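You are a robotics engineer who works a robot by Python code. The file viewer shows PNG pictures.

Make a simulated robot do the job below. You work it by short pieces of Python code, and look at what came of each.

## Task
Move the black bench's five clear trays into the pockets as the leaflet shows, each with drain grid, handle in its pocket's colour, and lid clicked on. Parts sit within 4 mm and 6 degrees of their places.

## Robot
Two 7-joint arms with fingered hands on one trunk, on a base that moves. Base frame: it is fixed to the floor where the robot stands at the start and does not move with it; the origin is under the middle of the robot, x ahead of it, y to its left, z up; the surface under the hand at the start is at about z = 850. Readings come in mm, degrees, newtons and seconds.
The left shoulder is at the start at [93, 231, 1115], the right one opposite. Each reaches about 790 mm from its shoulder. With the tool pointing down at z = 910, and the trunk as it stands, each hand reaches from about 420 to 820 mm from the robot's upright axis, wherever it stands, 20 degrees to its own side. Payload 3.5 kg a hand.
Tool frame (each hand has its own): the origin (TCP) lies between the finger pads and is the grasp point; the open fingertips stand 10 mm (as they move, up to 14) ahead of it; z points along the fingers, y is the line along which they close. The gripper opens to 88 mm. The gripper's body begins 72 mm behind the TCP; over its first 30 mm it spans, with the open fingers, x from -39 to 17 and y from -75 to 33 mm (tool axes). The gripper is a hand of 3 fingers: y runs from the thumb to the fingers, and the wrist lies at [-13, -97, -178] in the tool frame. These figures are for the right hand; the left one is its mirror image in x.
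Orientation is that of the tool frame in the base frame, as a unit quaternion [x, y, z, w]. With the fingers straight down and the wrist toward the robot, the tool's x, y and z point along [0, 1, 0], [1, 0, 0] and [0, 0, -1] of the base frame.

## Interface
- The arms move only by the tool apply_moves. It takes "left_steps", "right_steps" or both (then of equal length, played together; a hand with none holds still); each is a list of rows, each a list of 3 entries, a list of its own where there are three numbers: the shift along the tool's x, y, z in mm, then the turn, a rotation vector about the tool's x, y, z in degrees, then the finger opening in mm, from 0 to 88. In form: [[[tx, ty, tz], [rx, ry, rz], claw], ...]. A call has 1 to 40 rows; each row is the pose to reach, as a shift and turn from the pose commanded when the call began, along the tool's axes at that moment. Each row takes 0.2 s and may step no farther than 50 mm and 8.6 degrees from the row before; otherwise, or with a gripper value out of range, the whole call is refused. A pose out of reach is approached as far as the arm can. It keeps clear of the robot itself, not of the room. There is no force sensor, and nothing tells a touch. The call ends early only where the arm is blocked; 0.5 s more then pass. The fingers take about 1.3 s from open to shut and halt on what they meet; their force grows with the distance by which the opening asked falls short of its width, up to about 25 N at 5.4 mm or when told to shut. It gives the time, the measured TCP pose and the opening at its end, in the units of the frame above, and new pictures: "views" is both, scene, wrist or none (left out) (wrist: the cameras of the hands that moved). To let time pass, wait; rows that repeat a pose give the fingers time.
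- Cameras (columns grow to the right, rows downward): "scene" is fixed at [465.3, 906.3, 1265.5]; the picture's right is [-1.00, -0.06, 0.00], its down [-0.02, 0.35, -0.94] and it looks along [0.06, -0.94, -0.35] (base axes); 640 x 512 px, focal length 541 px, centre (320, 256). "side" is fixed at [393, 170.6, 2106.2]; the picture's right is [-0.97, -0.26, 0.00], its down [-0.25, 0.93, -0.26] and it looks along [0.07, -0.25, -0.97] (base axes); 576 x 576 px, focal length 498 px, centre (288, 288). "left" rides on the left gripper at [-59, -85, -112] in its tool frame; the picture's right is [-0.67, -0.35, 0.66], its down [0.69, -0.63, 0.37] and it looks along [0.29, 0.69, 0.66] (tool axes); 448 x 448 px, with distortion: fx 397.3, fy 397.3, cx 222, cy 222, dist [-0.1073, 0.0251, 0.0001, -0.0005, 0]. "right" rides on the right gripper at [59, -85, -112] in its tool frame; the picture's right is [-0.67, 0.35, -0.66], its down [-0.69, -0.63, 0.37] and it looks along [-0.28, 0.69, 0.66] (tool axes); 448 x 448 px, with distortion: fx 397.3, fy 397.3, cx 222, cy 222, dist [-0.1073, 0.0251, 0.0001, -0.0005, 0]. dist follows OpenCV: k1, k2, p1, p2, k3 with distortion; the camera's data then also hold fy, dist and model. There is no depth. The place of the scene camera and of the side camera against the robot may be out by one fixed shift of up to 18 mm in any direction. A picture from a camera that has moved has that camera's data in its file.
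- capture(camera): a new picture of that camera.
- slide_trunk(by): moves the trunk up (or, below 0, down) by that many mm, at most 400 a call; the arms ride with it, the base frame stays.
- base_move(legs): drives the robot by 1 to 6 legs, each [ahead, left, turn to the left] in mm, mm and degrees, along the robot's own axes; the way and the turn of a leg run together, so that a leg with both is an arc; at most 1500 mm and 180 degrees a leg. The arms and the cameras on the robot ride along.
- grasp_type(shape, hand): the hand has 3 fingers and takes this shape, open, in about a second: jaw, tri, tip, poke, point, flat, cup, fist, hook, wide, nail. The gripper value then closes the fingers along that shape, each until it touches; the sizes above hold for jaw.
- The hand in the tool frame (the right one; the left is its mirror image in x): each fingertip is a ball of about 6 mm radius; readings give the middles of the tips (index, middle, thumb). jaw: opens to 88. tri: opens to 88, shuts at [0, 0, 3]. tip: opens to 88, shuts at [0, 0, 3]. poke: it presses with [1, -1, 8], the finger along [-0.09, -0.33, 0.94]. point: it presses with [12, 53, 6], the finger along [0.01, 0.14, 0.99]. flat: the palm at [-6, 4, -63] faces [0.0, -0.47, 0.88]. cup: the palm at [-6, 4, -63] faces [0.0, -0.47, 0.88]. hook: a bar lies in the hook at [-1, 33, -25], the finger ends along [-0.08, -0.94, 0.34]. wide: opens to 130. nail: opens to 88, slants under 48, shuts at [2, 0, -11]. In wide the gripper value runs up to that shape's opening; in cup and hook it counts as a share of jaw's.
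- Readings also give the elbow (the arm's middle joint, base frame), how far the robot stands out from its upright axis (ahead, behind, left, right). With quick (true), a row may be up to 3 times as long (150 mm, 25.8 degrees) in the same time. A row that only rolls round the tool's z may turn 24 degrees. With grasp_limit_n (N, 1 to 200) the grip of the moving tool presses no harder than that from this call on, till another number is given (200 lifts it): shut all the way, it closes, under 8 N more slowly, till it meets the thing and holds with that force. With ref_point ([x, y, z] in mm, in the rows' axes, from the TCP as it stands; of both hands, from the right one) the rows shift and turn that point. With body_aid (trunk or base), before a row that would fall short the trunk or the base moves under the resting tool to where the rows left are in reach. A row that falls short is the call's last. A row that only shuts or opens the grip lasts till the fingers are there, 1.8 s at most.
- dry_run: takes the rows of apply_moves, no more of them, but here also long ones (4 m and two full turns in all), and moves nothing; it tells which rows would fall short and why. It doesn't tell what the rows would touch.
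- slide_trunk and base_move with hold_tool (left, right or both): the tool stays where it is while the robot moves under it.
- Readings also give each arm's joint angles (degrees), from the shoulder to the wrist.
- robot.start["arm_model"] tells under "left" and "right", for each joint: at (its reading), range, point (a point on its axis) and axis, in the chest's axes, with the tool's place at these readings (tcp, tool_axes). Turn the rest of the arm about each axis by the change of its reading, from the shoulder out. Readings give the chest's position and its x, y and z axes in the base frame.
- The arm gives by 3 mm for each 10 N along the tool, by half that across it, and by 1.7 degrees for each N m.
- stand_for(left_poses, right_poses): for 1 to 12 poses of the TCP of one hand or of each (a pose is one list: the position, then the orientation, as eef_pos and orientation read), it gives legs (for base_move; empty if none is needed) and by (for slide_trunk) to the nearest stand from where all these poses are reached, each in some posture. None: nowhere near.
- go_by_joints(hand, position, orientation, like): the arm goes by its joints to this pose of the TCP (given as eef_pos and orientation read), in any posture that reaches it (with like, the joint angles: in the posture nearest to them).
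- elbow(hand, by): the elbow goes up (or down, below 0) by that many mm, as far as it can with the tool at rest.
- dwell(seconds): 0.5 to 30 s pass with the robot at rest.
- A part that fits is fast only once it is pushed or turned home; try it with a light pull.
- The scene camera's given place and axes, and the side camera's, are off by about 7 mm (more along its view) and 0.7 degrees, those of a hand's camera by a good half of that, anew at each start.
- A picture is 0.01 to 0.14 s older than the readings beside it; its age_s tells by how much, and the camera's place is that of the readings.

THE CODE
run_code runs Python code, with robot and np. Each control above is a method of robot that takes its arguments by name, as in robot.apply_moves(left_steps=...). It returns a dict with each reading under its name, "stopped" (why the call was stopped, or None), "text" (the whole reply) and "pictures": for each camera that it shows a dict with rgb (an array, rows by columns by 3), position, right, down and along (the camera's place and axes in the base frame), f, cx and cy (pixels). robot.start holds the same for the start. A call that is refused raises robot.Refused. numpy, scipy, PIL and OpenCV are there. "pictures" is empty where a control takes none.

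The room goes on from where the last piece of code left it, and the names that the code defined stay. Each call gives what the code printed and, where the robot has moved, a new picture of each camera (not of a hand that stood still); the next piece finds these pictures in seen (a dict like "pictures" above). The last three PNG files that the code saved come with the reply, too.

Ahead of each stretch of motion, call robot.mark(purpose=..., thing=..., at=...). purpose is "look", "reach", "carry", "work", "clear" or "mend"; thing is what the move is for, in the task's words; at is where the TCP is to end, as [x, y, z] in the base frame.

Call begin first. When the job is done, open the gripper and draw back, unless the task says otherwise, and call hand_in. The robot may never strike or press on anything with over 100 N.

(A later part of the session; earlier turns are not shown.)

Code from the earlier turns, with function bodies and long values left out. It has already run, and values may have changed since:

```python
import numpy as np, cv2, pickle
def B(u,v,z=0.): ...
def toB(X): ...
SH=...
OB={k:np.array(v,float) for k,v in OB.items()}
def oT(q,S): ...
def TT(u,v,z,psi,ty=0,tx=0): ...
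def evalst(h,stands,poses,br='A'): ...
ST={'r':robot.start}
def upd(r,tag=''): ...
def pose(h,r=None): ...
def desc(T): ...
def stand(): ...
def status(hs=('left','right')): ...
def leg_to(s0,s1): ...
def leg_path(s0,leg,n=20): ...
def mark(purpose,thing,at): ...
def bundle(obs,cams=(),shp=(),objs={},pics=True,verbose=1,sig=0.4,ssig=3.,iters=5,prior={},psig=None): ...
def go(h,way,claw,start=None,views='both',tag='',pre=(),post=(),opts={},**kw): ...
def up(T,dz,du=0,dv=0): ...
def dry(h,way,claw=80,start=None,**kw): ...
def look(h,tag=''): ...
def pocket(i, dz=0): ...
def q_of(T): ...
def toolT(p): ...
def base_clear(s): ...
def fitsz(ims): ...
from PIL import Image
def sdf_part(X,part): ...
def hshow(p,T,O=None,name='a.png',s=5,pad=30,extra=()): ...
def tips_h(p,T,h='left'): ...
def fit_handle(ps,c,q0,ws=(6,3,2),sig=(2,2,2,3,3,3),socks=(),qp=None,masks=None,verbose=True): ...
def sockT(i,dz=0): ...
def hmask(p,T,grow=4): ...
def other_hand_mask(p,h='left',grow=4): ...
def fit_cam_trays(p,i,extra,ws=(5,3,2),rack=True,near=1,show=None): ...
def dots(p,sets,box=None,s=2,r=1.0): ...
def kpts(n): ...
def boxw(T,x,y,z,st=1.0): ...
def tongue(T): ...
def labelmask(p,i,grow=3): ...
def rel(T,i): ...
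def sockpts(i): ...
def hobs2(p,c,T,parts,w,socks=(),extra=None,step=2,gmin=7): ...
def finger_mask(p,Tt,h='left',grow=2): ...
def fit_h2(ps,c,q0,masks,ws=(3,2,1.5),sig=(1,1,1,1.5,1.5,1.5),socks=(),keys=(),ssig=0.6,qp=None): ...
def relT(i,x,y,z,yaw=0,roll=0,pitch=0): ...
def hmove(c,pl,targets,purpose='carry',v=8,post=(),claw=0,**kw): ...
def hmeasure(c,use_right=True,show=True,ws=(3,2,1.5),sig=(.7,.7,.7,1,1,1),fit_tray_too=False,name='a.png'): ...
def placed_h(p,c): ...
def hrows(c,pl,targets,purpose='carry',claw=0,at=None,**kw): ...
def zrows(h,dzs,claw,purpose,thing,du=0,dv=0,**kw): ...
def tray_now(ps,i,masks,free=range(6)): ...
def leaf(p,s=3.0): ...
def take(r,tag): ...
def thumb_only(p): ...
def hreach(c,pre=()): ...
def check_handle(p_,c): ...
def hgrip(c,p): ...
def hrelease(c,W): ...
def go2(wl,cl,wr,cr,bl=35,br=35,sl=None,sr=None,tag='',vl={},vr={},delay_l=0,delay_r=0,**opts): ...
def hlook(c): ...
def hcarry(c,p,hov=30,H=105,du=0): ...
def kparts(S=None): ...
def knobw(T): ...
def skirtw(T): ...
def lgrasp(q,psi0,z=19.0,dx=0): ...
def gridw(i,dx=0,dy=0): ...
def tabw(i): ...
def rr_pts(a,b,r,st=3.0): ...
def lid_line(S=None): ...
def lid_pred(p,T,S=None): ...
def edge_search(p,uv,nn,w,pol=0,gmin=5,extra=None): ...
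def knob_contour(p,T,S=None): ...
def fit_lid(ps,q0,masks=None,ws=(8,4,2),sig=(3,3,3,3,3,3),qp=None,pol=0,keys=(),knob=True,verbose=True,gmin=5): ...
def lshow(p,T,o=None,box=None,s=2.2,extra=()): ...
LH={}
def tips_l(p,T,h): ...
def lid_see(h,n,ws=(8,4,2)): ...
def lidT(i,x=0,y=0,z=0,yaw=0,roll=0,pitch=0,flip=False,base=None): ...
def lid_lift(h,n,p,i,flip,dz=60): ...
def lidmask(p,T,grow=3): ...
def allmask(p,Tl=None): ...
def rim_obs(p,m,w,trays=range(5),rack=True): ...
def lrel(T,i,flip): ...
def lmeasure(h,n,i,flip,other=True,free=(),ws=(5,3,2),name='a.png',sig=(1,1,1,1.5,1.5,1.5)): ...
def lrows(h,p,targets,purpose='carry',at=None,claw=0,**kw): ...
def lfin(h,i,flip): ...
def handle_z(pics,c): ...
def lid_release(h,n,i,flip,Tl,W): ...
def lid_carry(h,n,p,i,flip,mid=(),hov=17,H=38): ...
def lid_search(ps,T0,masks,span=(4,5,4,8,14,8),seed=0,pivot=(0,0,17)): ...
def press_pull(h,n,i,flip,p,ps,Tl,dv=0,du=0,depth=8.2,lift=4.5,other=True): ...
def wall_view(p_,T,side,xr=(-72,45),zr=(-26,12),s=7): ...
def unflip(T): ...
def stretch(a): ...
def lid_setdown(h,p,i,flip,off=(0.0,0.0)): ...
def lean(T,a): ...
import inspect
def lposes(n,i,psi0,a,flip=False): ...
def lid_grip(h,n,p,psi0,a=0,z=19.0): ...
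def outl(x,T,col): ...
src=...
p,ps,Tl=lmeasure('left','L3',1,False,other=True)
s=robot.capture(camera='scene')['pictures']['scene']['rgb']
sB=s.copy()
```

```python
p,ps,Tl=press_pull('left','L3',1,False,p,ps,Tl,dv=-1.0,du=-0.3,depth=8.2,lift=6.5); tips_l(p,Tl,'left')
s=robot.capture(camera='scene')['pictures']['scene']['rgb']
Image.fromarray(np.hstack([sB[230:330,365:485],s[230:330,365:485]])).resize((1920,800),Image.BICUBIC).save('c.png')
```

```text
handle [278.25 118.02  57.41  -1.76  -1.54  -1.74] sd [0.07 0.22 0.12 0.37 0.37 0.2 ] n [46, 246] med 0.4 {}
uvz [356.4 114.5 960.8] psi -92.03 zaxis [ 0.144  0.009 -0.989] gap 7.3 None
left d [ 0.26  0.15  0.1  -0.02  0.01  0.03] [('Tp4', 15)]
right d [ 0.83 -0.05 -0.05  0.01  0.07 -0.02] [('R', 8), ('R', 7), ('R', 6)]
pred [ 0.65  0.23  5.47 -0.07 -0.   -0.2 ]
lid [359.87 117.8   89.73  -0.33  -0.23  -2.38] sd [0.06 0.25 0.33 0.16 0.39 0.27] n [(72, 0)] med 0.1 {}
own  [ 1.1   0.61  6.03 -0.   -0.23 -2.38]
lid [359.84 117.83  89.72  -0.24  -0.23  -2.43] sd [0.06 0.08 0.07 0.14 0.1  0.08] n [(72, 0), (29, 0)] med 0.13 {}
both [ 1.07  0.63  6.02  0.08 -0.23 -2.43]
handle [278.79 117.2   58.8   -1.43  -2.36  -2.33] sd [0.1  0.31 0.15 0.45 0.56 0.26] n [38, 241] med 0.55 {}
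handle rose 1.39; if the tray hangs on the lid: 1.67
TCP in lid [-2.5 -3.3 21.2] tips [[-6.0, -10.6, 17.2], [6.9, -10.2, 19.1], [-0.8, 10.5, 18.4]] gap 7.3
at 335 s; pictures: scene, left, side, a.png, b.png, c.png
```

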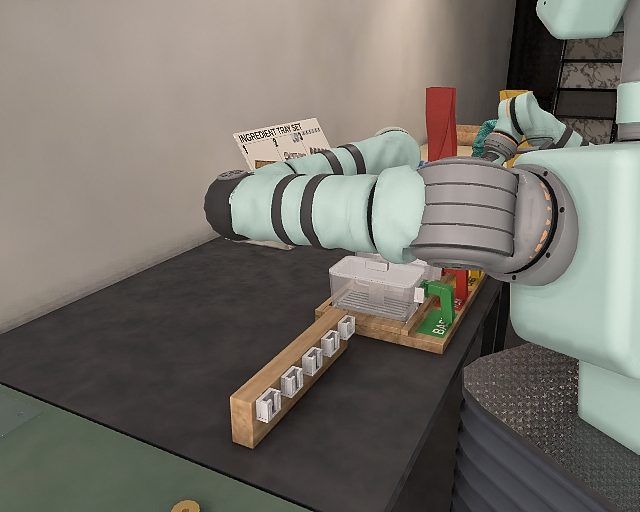

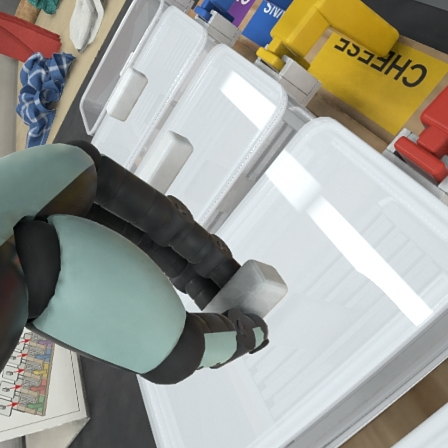

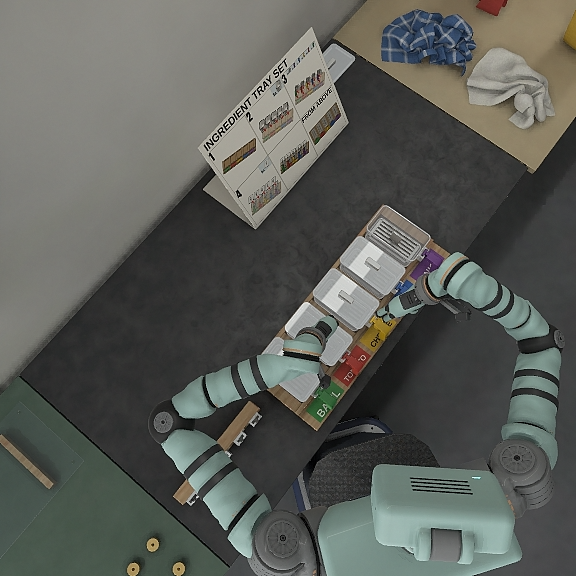

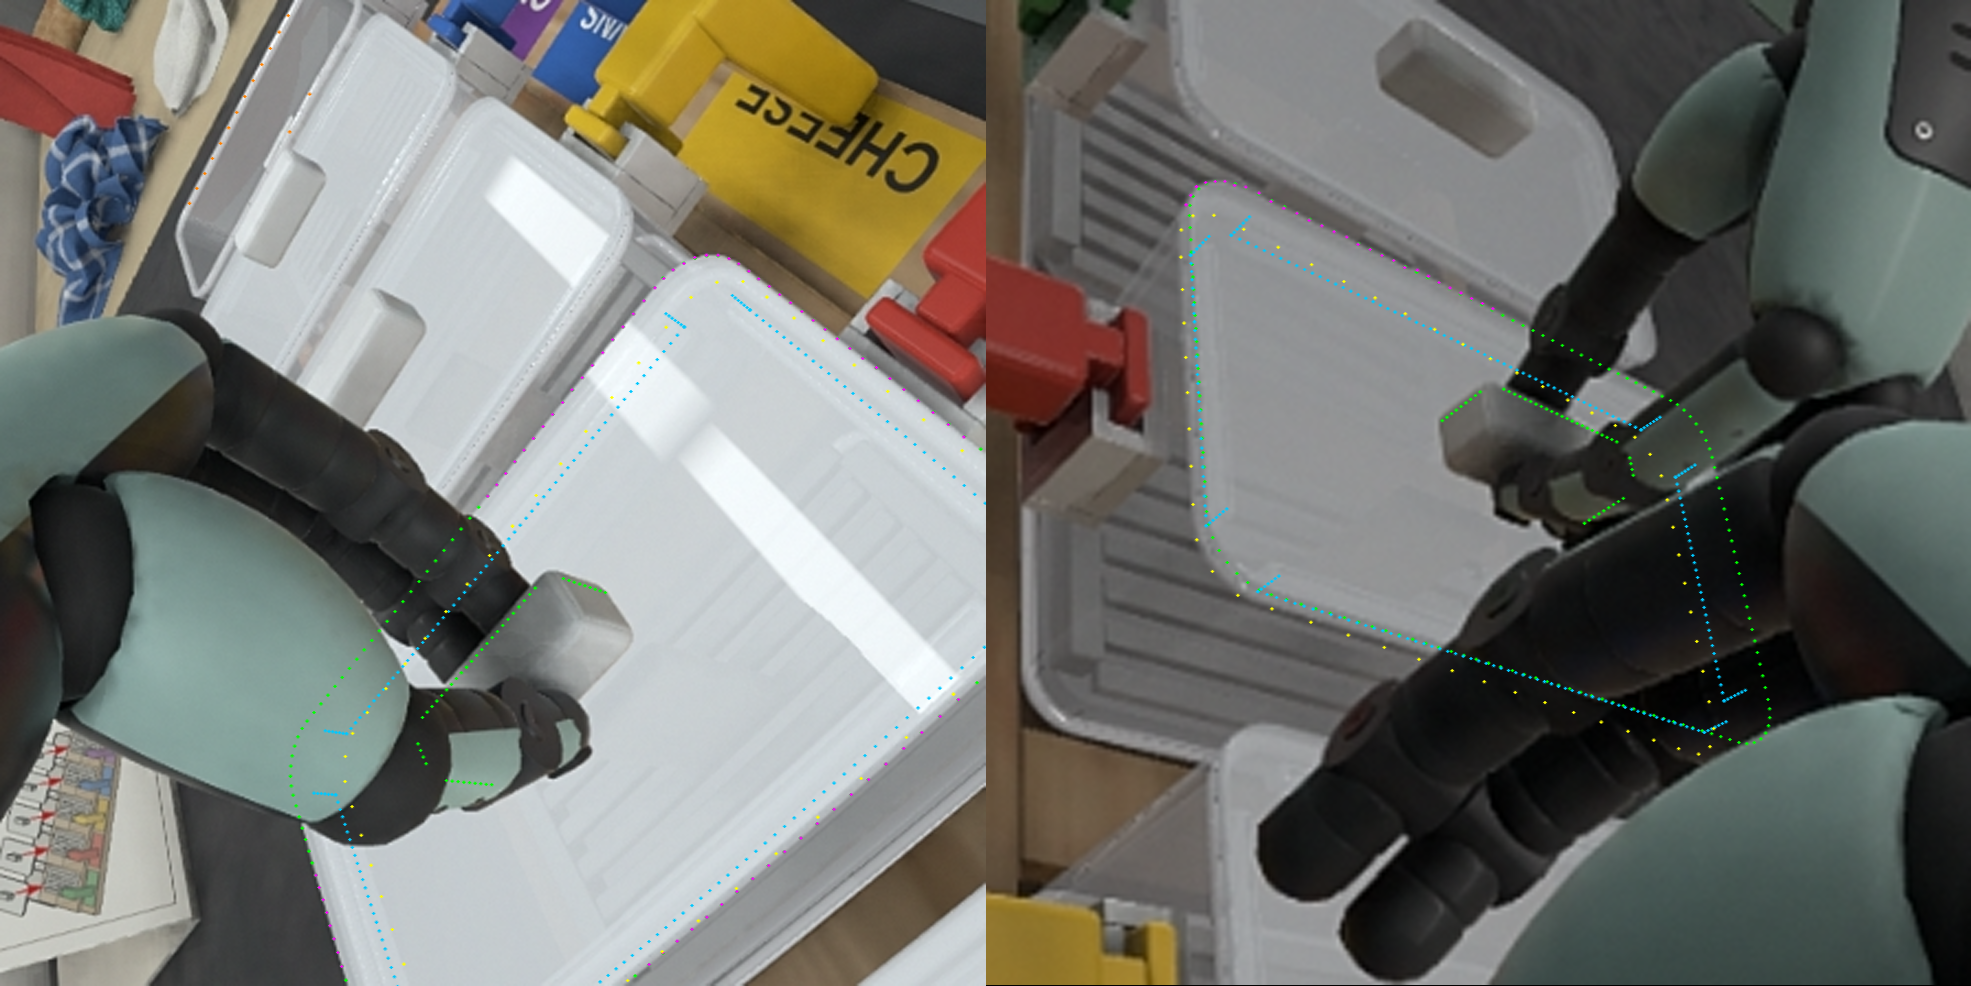

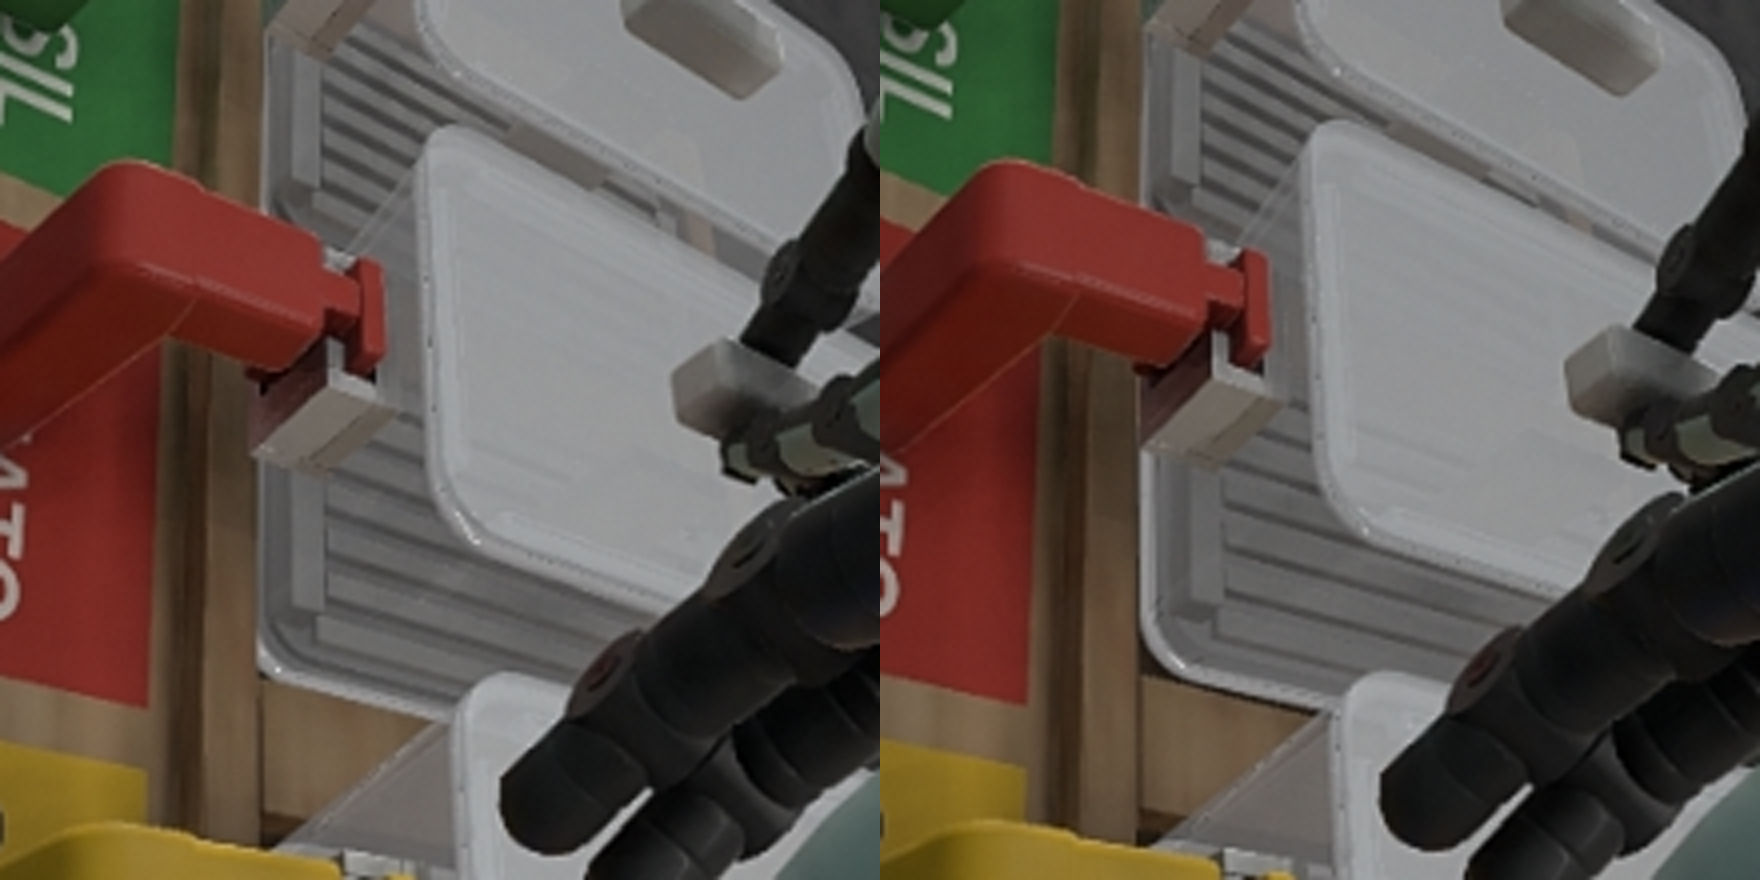

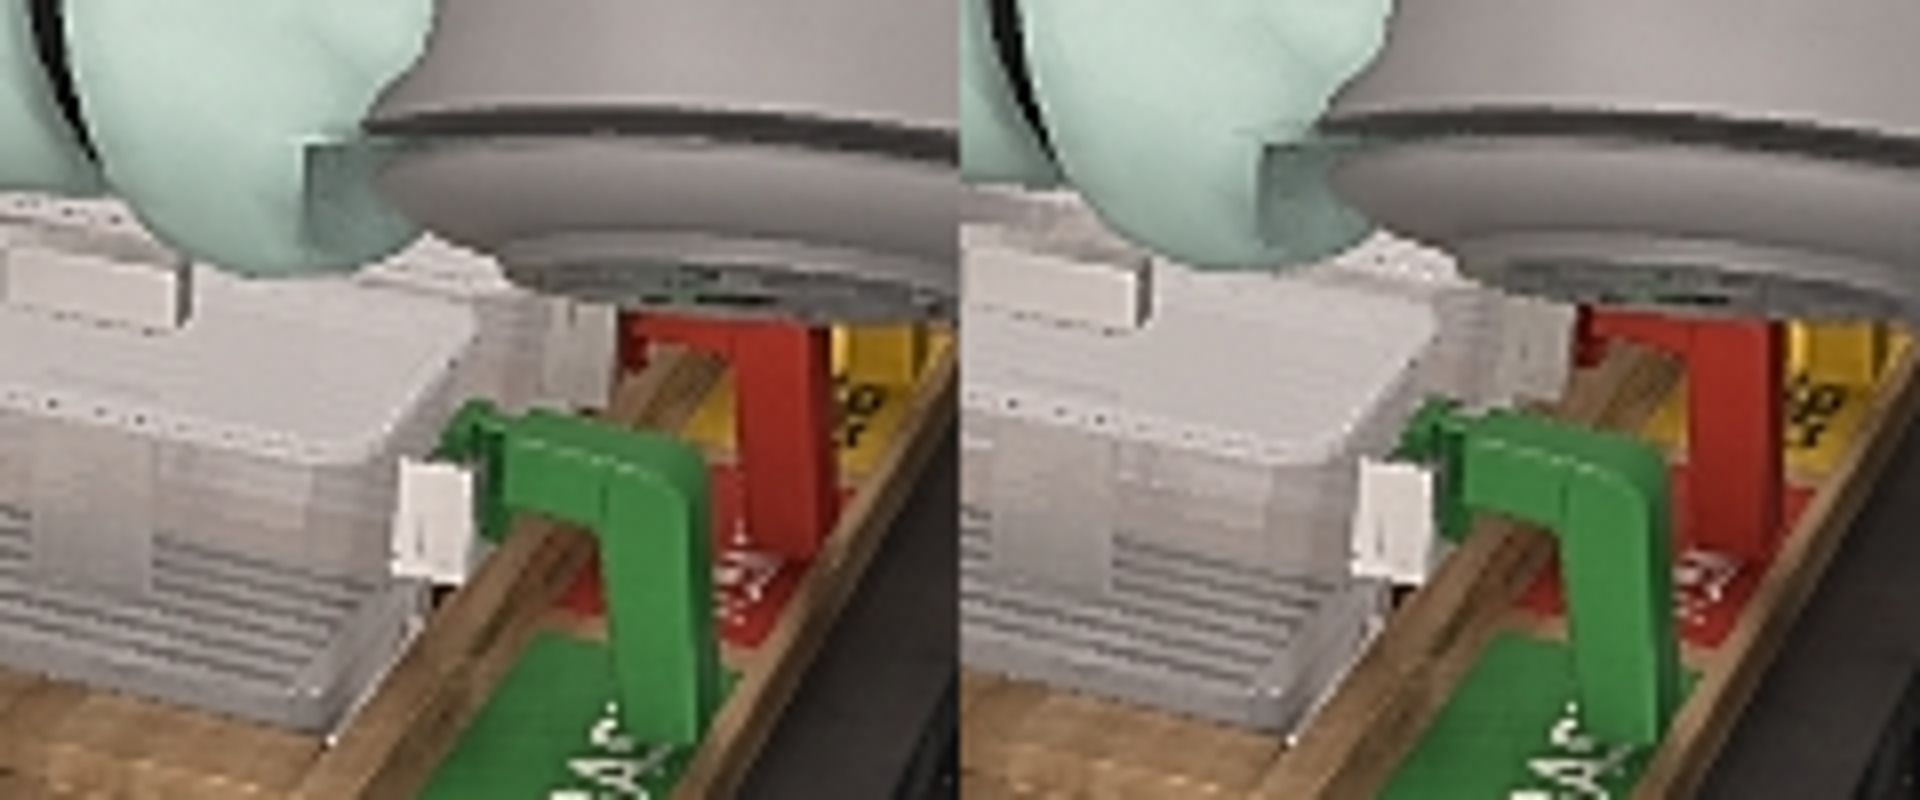

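```python
lid_setdown('left',p,1,False)
p,ps,Tl=lmeasure('left','L3',1,False,other=True); tips_l(p,Tl,'left')
print('lid vs pocket',np.round(q_of(Tl),2),np.round(q_of(pocket(1,0)),2))
```

```text
uvz [357.5 111.9 953.4] psi -92.02 zaxis [ 0.099  0.015 -0.995] gap 7.3 None
left d [ 0.07  0.08  0.05 -0.02 -0.    0.02] [('Tp4', 14)]
right d [ 0.93 -0.07 -0.2   0.02  0.07 -0.03] [('R', 8), ('R', 10), ('R', 6)]
pred [ 1.63 -1.69 -0.27  0.11  0.06  0.24]
lid [360.55 115.36  83.45  -0.2   -0.18   0.06] sd [0.06 0.23 0.31 0.16 0.38 0.25] n [(73, 0)] med 0.1 {}
own  [ 1.79 -1.83 -0.24  0.12 -0.18  0.06]
lid [360.54 115.66  83.84  -0.23   0.27   0.31] sd [0.06 0.08 0.07 0.13 0.1  0.08] n [(73, 0), (28, 0)] med 0.14 {}
both [ 1.78 -1.53  0.14  0.1   0.27  0.31]
TCP in lid [-2.7 -3.4 20.8] tips [[-6.1, -10.7, 16.9], [6.8, -10.3, 18.7], [-1.0, 10.4, 17.9]] gap 7.3
lid vs pocket [360.54 115.66  83.84  -0.23   0.27   0.31] [360.4  115.65  17.98  -0.28   0.     0.  ]
at 335 s; pictures: scene, left, side, a.png
```

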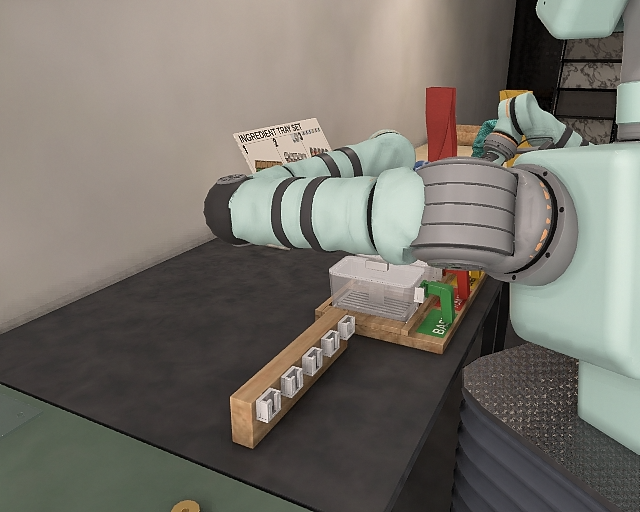

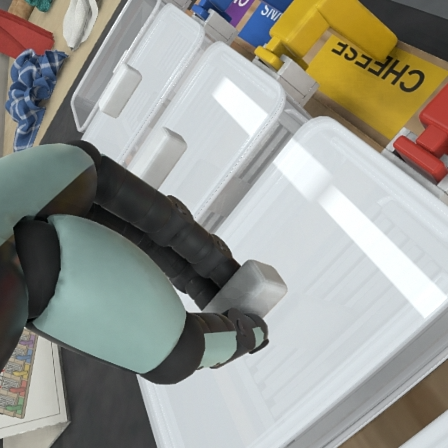

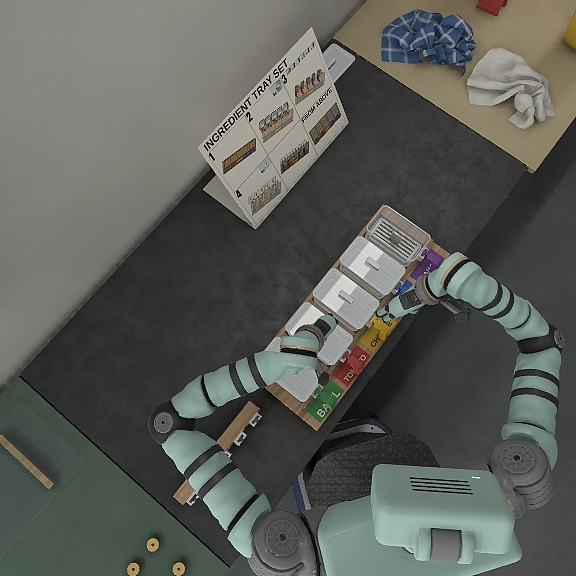

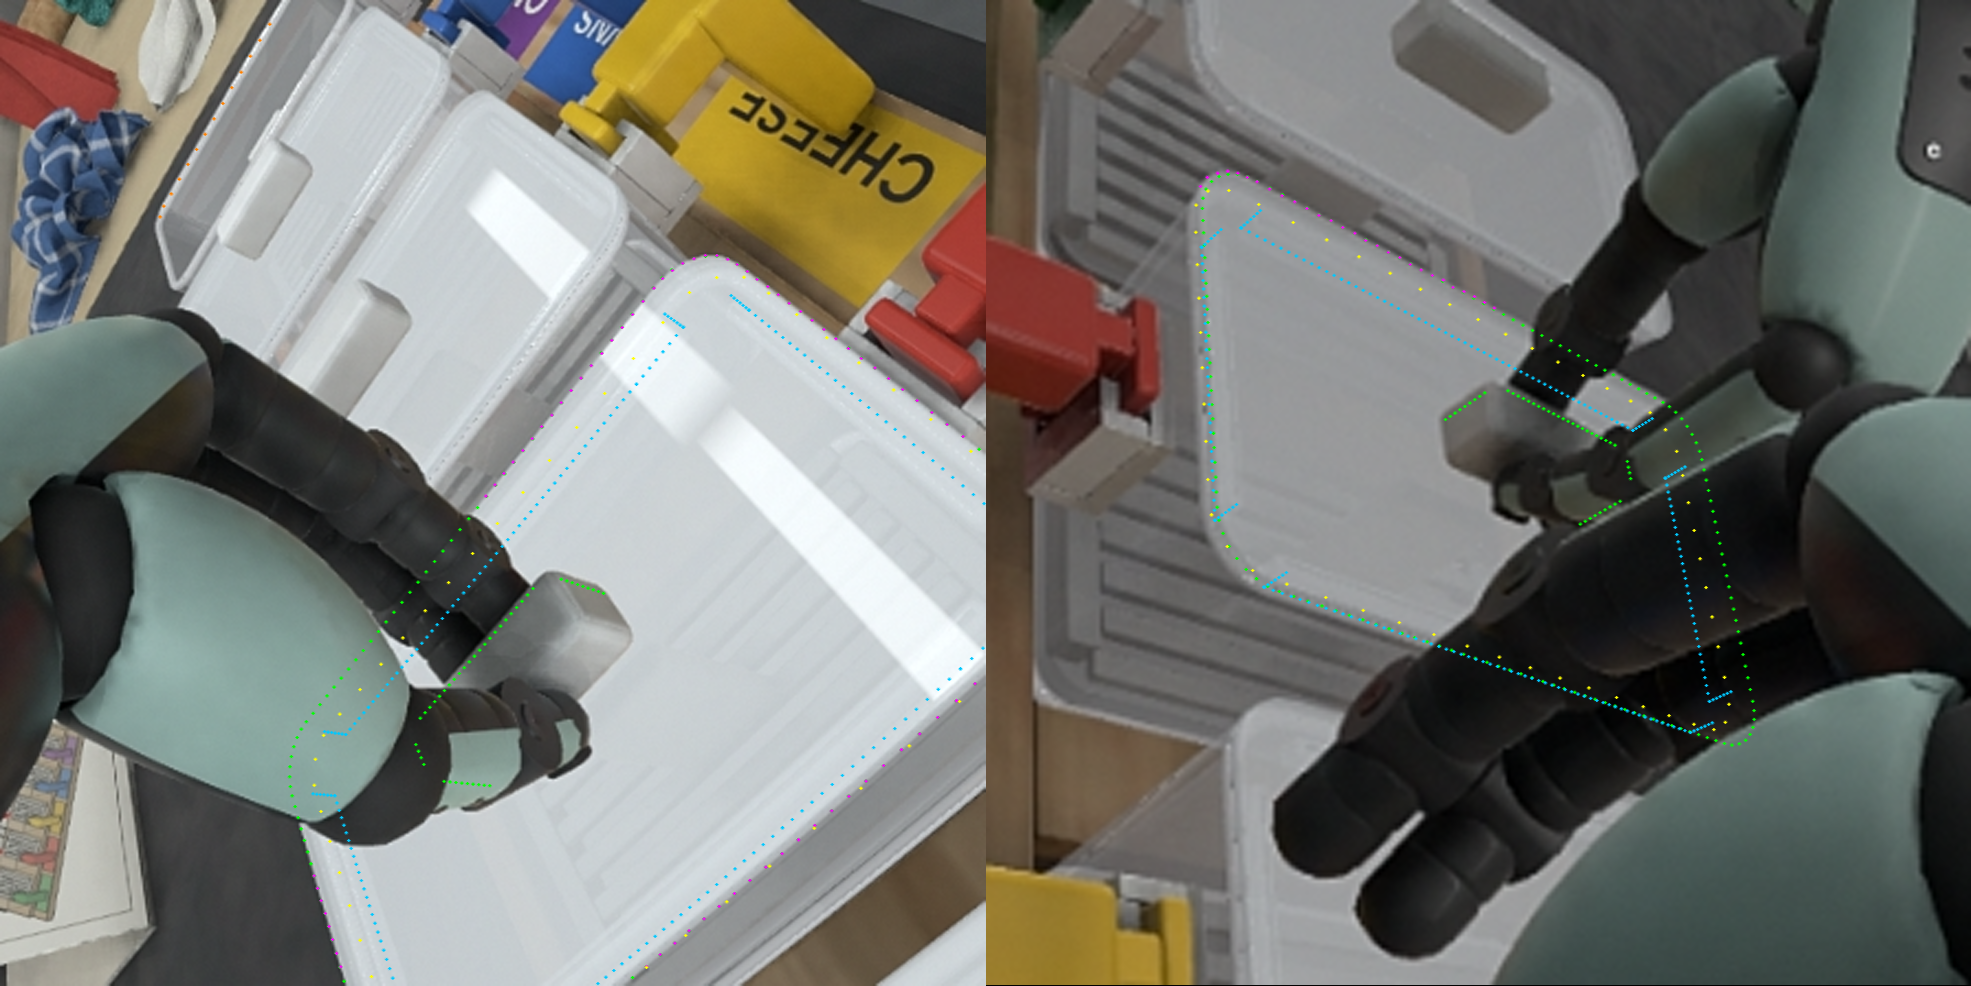

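```python
def lposes5(a):
    q5=np.r_[OB['L5'][:2],0,OB['L5'][3],0,0]
    G=lean(lgrasp(q5,0,z=19.5),a); Hh=np.linalg.inv(G)@oT(q5,SH)
    Fs=[lidT(4,flip=f)@np.linalg.inv(Hh) for f in (True,False)]
    F=[f for f in Fs if '-' not in desc(f).split('psi')[1].split()[0]][0]
    return [up(G,25),G,up(G,50),up(G,125,-150,0),lean(TT(520,-400,993,45),a),up(F,38),up(F,-8)],[desc(f) for f in Fs]
print(lposes5(0)[1])
S_=[(-60,-470,42,30),(-50,-440,38,30),(-45,-420,35,30),(-40,-400,30,30),(-50,-440,38,0),(-40,-400,30,0),(-35,-370,25,0),(-45,-450,30,30)]
for a in (0,):
    Q,M=evalst('right',S_,lposes5(a)[0]); print(a)
    for s,m,q in zip(S_,M,Q): print('   ',s,np.round(m,0),round(base_clear(s[:3]),0), np.round(q[1]),np.round(q[-1]))
```

```text
['uvz [ 357.4 -212.6  952.4] psi 90.16 zaxis [ 0.  0. -1.]', 'uvz [ 357.4 -212.6  952.4] psi -89.84 zaxis [ 0.  0. -1.]']
0
    (-60, -470, 42, 30) [36. 33. 37. 47. 22. 27. 26.] 72.0 [ 68.  70. -67.  35.  95. -52.  44.] [ 62.  52. -41. 118.  90. -88.  47.]
    (-50, -440, 38, 30) [37. 34. 39. 46. 20. 24. 23.] 77.0 [ 69.  68. -67.  36.  94. -52.  43.] [ 63.  51. -42. 121.  91. -88.  48.]
    (-45, -420, 35, 30) [35. 32. 37. 47. 20. 22. 22.] 82.0 [ 70.  66. -66.  34.  93. -53.  40.] [ 63.  50. -43. 122.  92. -88.  47.]
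    (-40, -400, 30, 30) [26. 21. 29. 49. 21. 23. 23.] 82.0 [ 75.  56. -63.  23.  93. -53.  31.] [ 66.  47. -46. 121.  92. -88.  45.]
    (-50, -440, 38, 0) [44. 43. 45. 46. 19. 22. 21.] 77.0 [ 72.  75. -68.  45.  94. -56.  48.] [ 69.  54. -41. 123.  96. -91.  52.]
    (-40, -400, 30, 0) [37. 36. 38. 48. 20. 22. 20.] 82.0 [ 76.  65. -65.  38.  92. -58.  41.] [ 72.  50. -45. 124.  97. -90.  49.]
    (-35, -370, 25, 0) [28. 26. 29. 50. 21. 21. 20.] 92.0 [ 80.  57. -62.  28.  92. -58.  32.] [ 73.  48. -46. 124.  99. -89.  47.]
    (-45, -450, 30, 30) [12. -1. 19. 50. 26. 33. 33.] 48.0 [ 77.  44. -24.  12.  57. -57.  28.] [ 72.  40. -50. 111.  90. -86.  43.]
at 335 s; pictures: none, as the robot has not moved
```

```python
S5=(-52,-447,39); s0=stand()
def carry_pose(u,v,psi,sa,sb):
    a=np.radians(sa[2]); x=(u-sa[0])*np.cos(a)+(v-sa[1])*np.sin(a); y=-(u-sa[0])*np.sin(a)+(v-sa[1])*np.cos(a)
    b=np.radians(sb[2]); return sb[0]+x*np.cos(b)-y*np.sin(b), sb[1]+x*np.sin(b)+y*np.cos(b), psi+sb[2]-sa[2]
u_,v_,ps_=carry_pose(255,-70,-48,S5,s0); print(round(u_),round(v_),round(ps_))
Wl=TT(u_,v_,1008,ps_); T0=pose('left')
r=dry('left',[up(T0,50),Wl],30,blend=[25])
leg=leg_to(s0,S5); print(np.round(leg,1))
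for s in leg_path(s0,leg,n=9):
    print(np.round(s), round(base_clear(s)),'L',np.round(carry_pose(u_,v_,ps_,s0,s)),'R',np.round(carry_pose(245,-16,56,s0,s)),'Relb',np.round(carry_pose(*toB(np.array(ST['r']['right_elbow']))[:2],0,s0,s)[:2]))
pc=robot.capture(camera='side')['pictures']['side']; im=cv2.resize(pc['rgb'],None,fx=2,fy=2,interpolation=cv2.INTER_CUBIC)
def pj(X):
    d=np.asarray(X,float)-np.asarray(pc['position']); return np.array([d@np.asarray(pc['right']),d@np.asarray(pc['down'])])/(d@np.asarray(pc['along']))*pc['f']+[pc['cx'],pc['cy']]
for s in leg_path(s0,leg,n=9):
    for a in np.arange(0,360,10):
        x=pj(B(s[0]+380*np.cos(np.radians(a)),s[1]+380*np.sin(np.radians(a)),0))*2; cv2.circle(im,(int(x[0]),int(x[1])),2,(255,255,0),-1)
Image.fromarray(im).save('a.png')
```

```text
406 164 -123
dry 8 rows: every row is in reach
[ -36.5 -874.4   75.4]
[-37. 366. -36.] 128 L [ 405.  164. -123.] R [245. -16.  56.] Relb [ -44. -151.]
[-98. 275. -27.] 214 L [ 371.  149. -114.] R [243. -56.  65.] Relb [ -20. -235.]
[-144.  176.  -17.] 301 L [ 340.  128. -104.] R [247. -95.  75.] Relb [  17. -315.]
[-172.   70.   -8.] 388 L [313. 102. -95.] R [ 257. -132.   84.] Relb [  66. -387.]
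[-183.  -38.    1.] 409 L [290.  73. -86.] R [ 273. -168.   94.] Relb [ 127. -451.]
[-176. -147.   11.] 328 L [273.  40. -76.] R [ 296. -201.  103.] Relb [ 197. -503.]
[-151. -253.   20.] 245 L [261.   4. -67.] R [ 323. -229.  113.] Relb [ 275. -544.]
[-110. -354.   30.] 160 L [255. -33. -57.] R [ 354. -253.  122.] Relb [ 359. -571.]
[ -52. -447.   39.] 76 L [255. -70. -48.] R [ 389. -271.  131.] Relb [ 446. -584.]
at 335 s; pictures: scene, side, a.png
```

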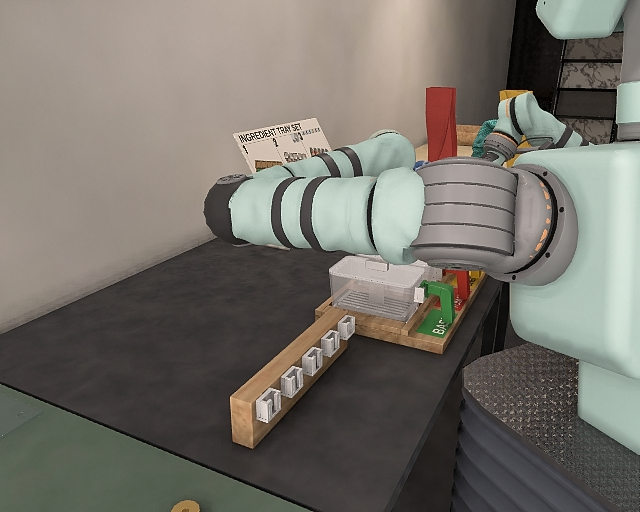

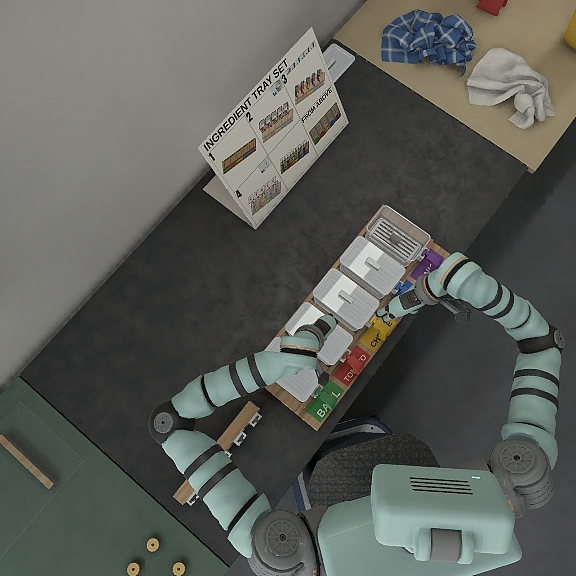

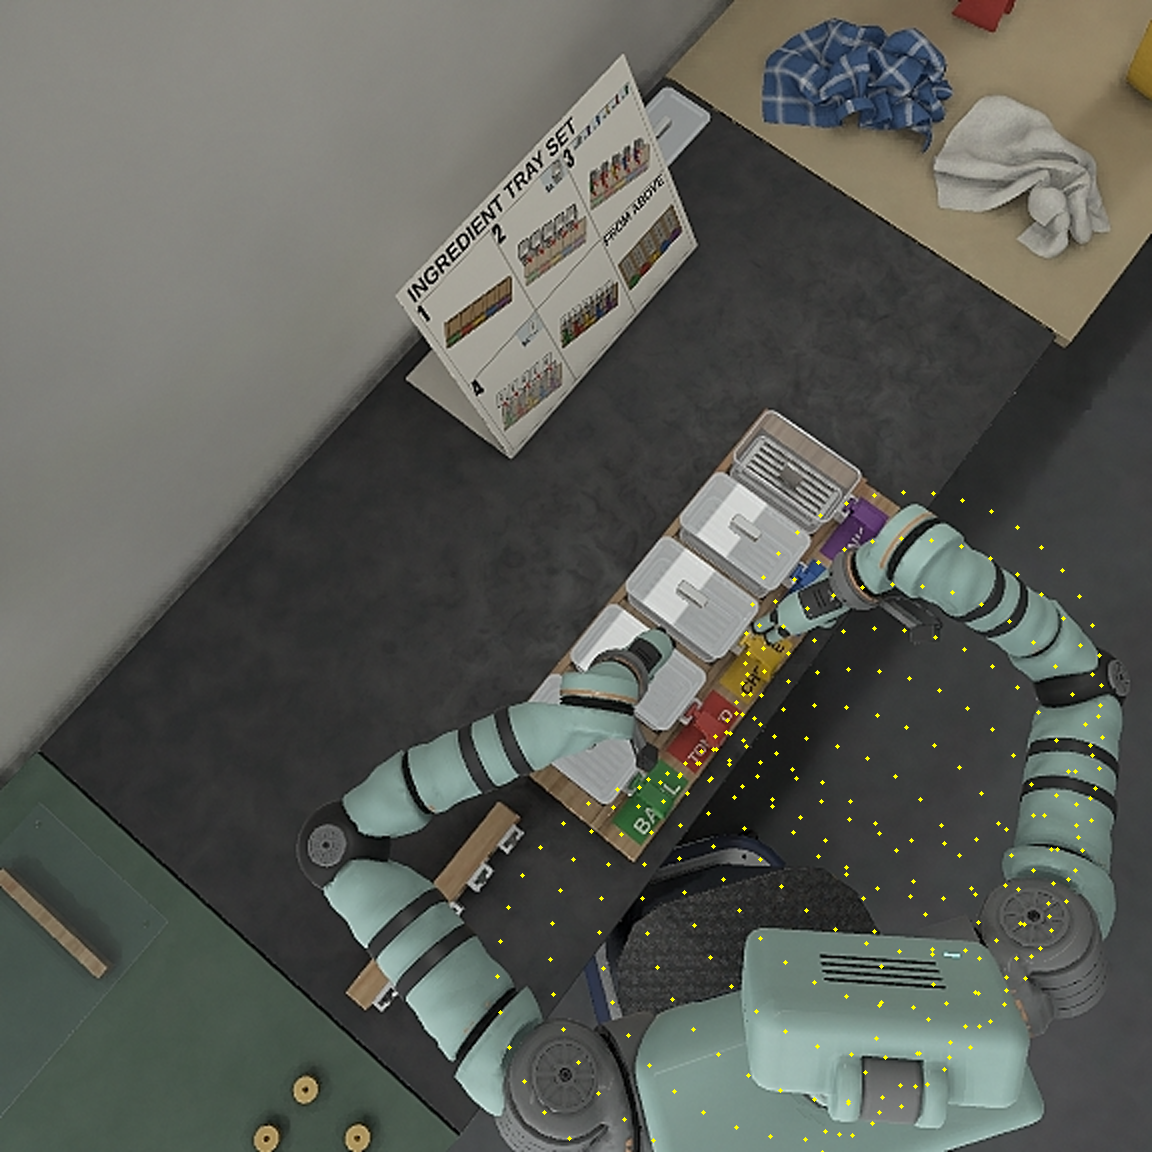

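```python
q5=np.r_[OB['L5'][:2],0,OB['L5'][3],0,0]; G5=lgrasp(q5,0,z=19.5)
lid_release('left','L3',1,False,Tl,Wl)
go('left',[up(pose('left'),52),Wl],30,blend=[22],v=34,v0=10,v1=12,views=None)
zl=toB(pose('left')[:3,3])[2]; zr=toB(pose('right')[:3,3])[2]; print(zl,zr,ST['r']['left_elbow'],ST['r']['right_elbow'])
if zl>1000 and zr>995:
    mark('reach','lid',G5[:3,3])
    r=robot.base_move(legs=[[float(x) for x in leg_to(stand(),S5)]]); upd(r); print(r['stopped']); status()
```

```text
gap after opening 29.6
7 rows; end uvz [ 404.9  164.3 1007.2] psi -123.63 zaxis [-0.004 -0.004 -1.   ] gap 30.6 | err [-0.8  0.1 -0.8] 0.40 deg q [ 75.  58. -45. 105. 130. -87.  -2.]
1007.2 1000.0 [639.3, 286.5, 1107.7] [-99.9, -120.1, 1033.4]
None
t 343.7 stand [ -58.4 -437.8   37.8] chest [-205.6, -371.0, 1127.1] trunk [-206.0, 249.0]
left uvz [ 253.1  -66.9 1006.4] psi -49.36 zaxis [-0.001 -0.003 -1.   ] gap 30.6 q [74.8, 58.2, -45.3, 105.2, 129.4, -86.9, -1.6] elbow [ -69.   93. 1106.]
right uvz [ 382.1 -270.4 1000.4] psi 130.18 zaxis [ 0.002  0.008 -1.   ] gap 28.3 q [58.9, 50.6, -22.3, 108.8, 133.8, -111.3, 4.9] elbow [ 436. -587. 1036.]
at 344 s; pictures: scene, right, left, side
```

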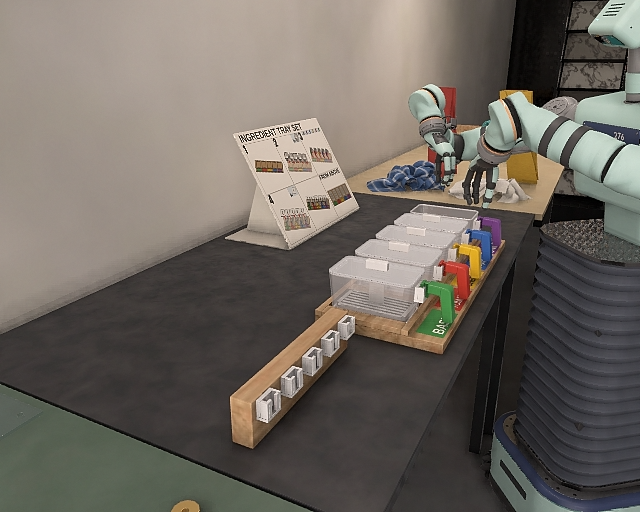

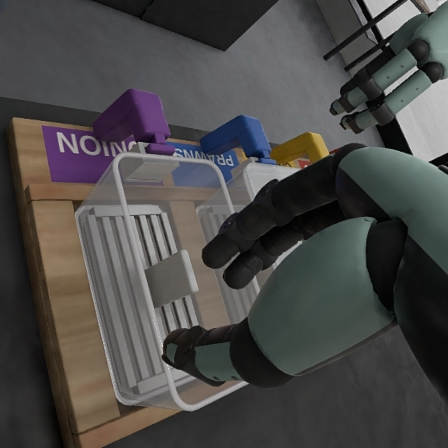

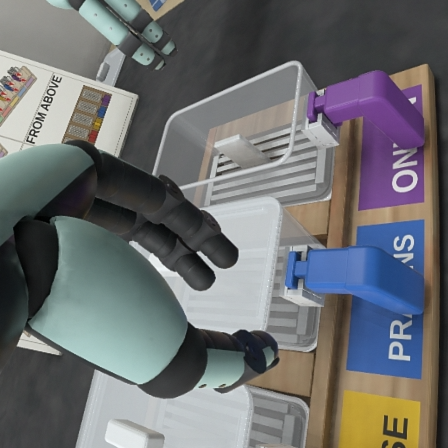

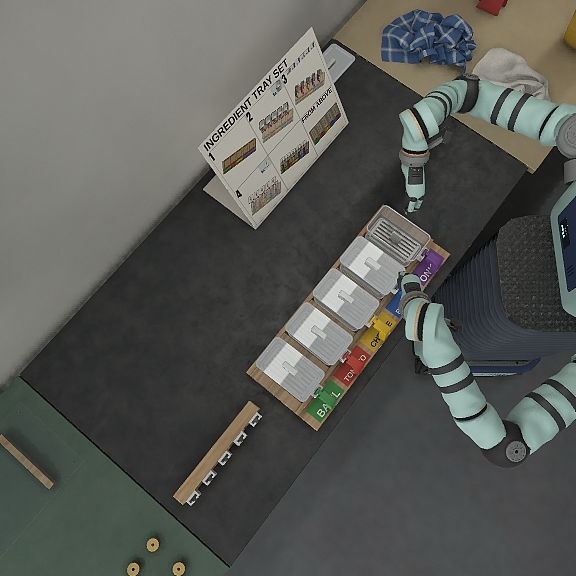

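```python
pR=look('right'); pL=look('left'); old=OB['Tp4'].copy(); ms=[allmask(pR),allmask(pL)]
for w in (6,3,2):
    o=[y for x,m in zip((pR,pL),ms) for y in rim_obs(x,m,w,[4])]; bundle(o,objs={'Tp4':[0,1,3]},pics=True,verbose=0,sig=max(.4,w/5),iters=3,prior={})
for x in (pR,pL): print(x['cam'],np.round(x['d'],2),[(y['name'],len(y['q'])) for y in o if y['p'] is x and len(y['q'])])
print(np.round(old,2),np.round(OB['Tp4'],2),np.round(q_of(pocket(4,0)),2))
Image.fromarray(fitsz([dots(x,[(kpts('Tp4')[:56],(255,255,0))]+[(y['q'],(255,128,0)) for y in o if y['p'] is x and len(y['q'])],box=(0,0,448,448),s=2.2) for x in (pR,pL)])).save('a.png')
s=stand(); Q,M=evalst('right',[(s[0],s[1],s[2],30)],lposes5(0)[0]); print(np.round(M),np.round(Q[0][1]))
way=[TT(540,-470,1000,55),TT(700,-556,965,0),up(G5,60),up(G5,25)]
r=dry('right',way+[G5],30,blend=[60,60,25,0]); print(r['text'][:400])
```

```text
right [ 0.43  0.14  0.4  -0.04  0.02  0.  ] [('Tp4', 23), ('R', 3), ('R', 10), ('R', 7)]
left [-0.31 -0.41  0.25  0.04  0.02  0.01] [('Tp4', 44), ('R', 7), ('R', 13), ('R', 8)]
[ 357.39 -212.57   17.98    0.16    0.      0.  ] [ 357.62 -213.72   17.98    0.08    0.      0.  ] [ 358.77 -214.14   17.98   -0.28    0.      0.  ]
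[[29. 24. 31. 49. 22. 24. 24.]] [ 71.  64. -64.  26.  95. -53.  35.]
dry 23 rows: every row is in reach
every row is in reach
right fingertips at the last pose, as now bent (base frame): [[556.0, -843.0, 867.0], [550.0, -856.0, 867.0], [516.0, -830.0, 867.0]]
at 344 s; pictures: scene, side, a.png
```

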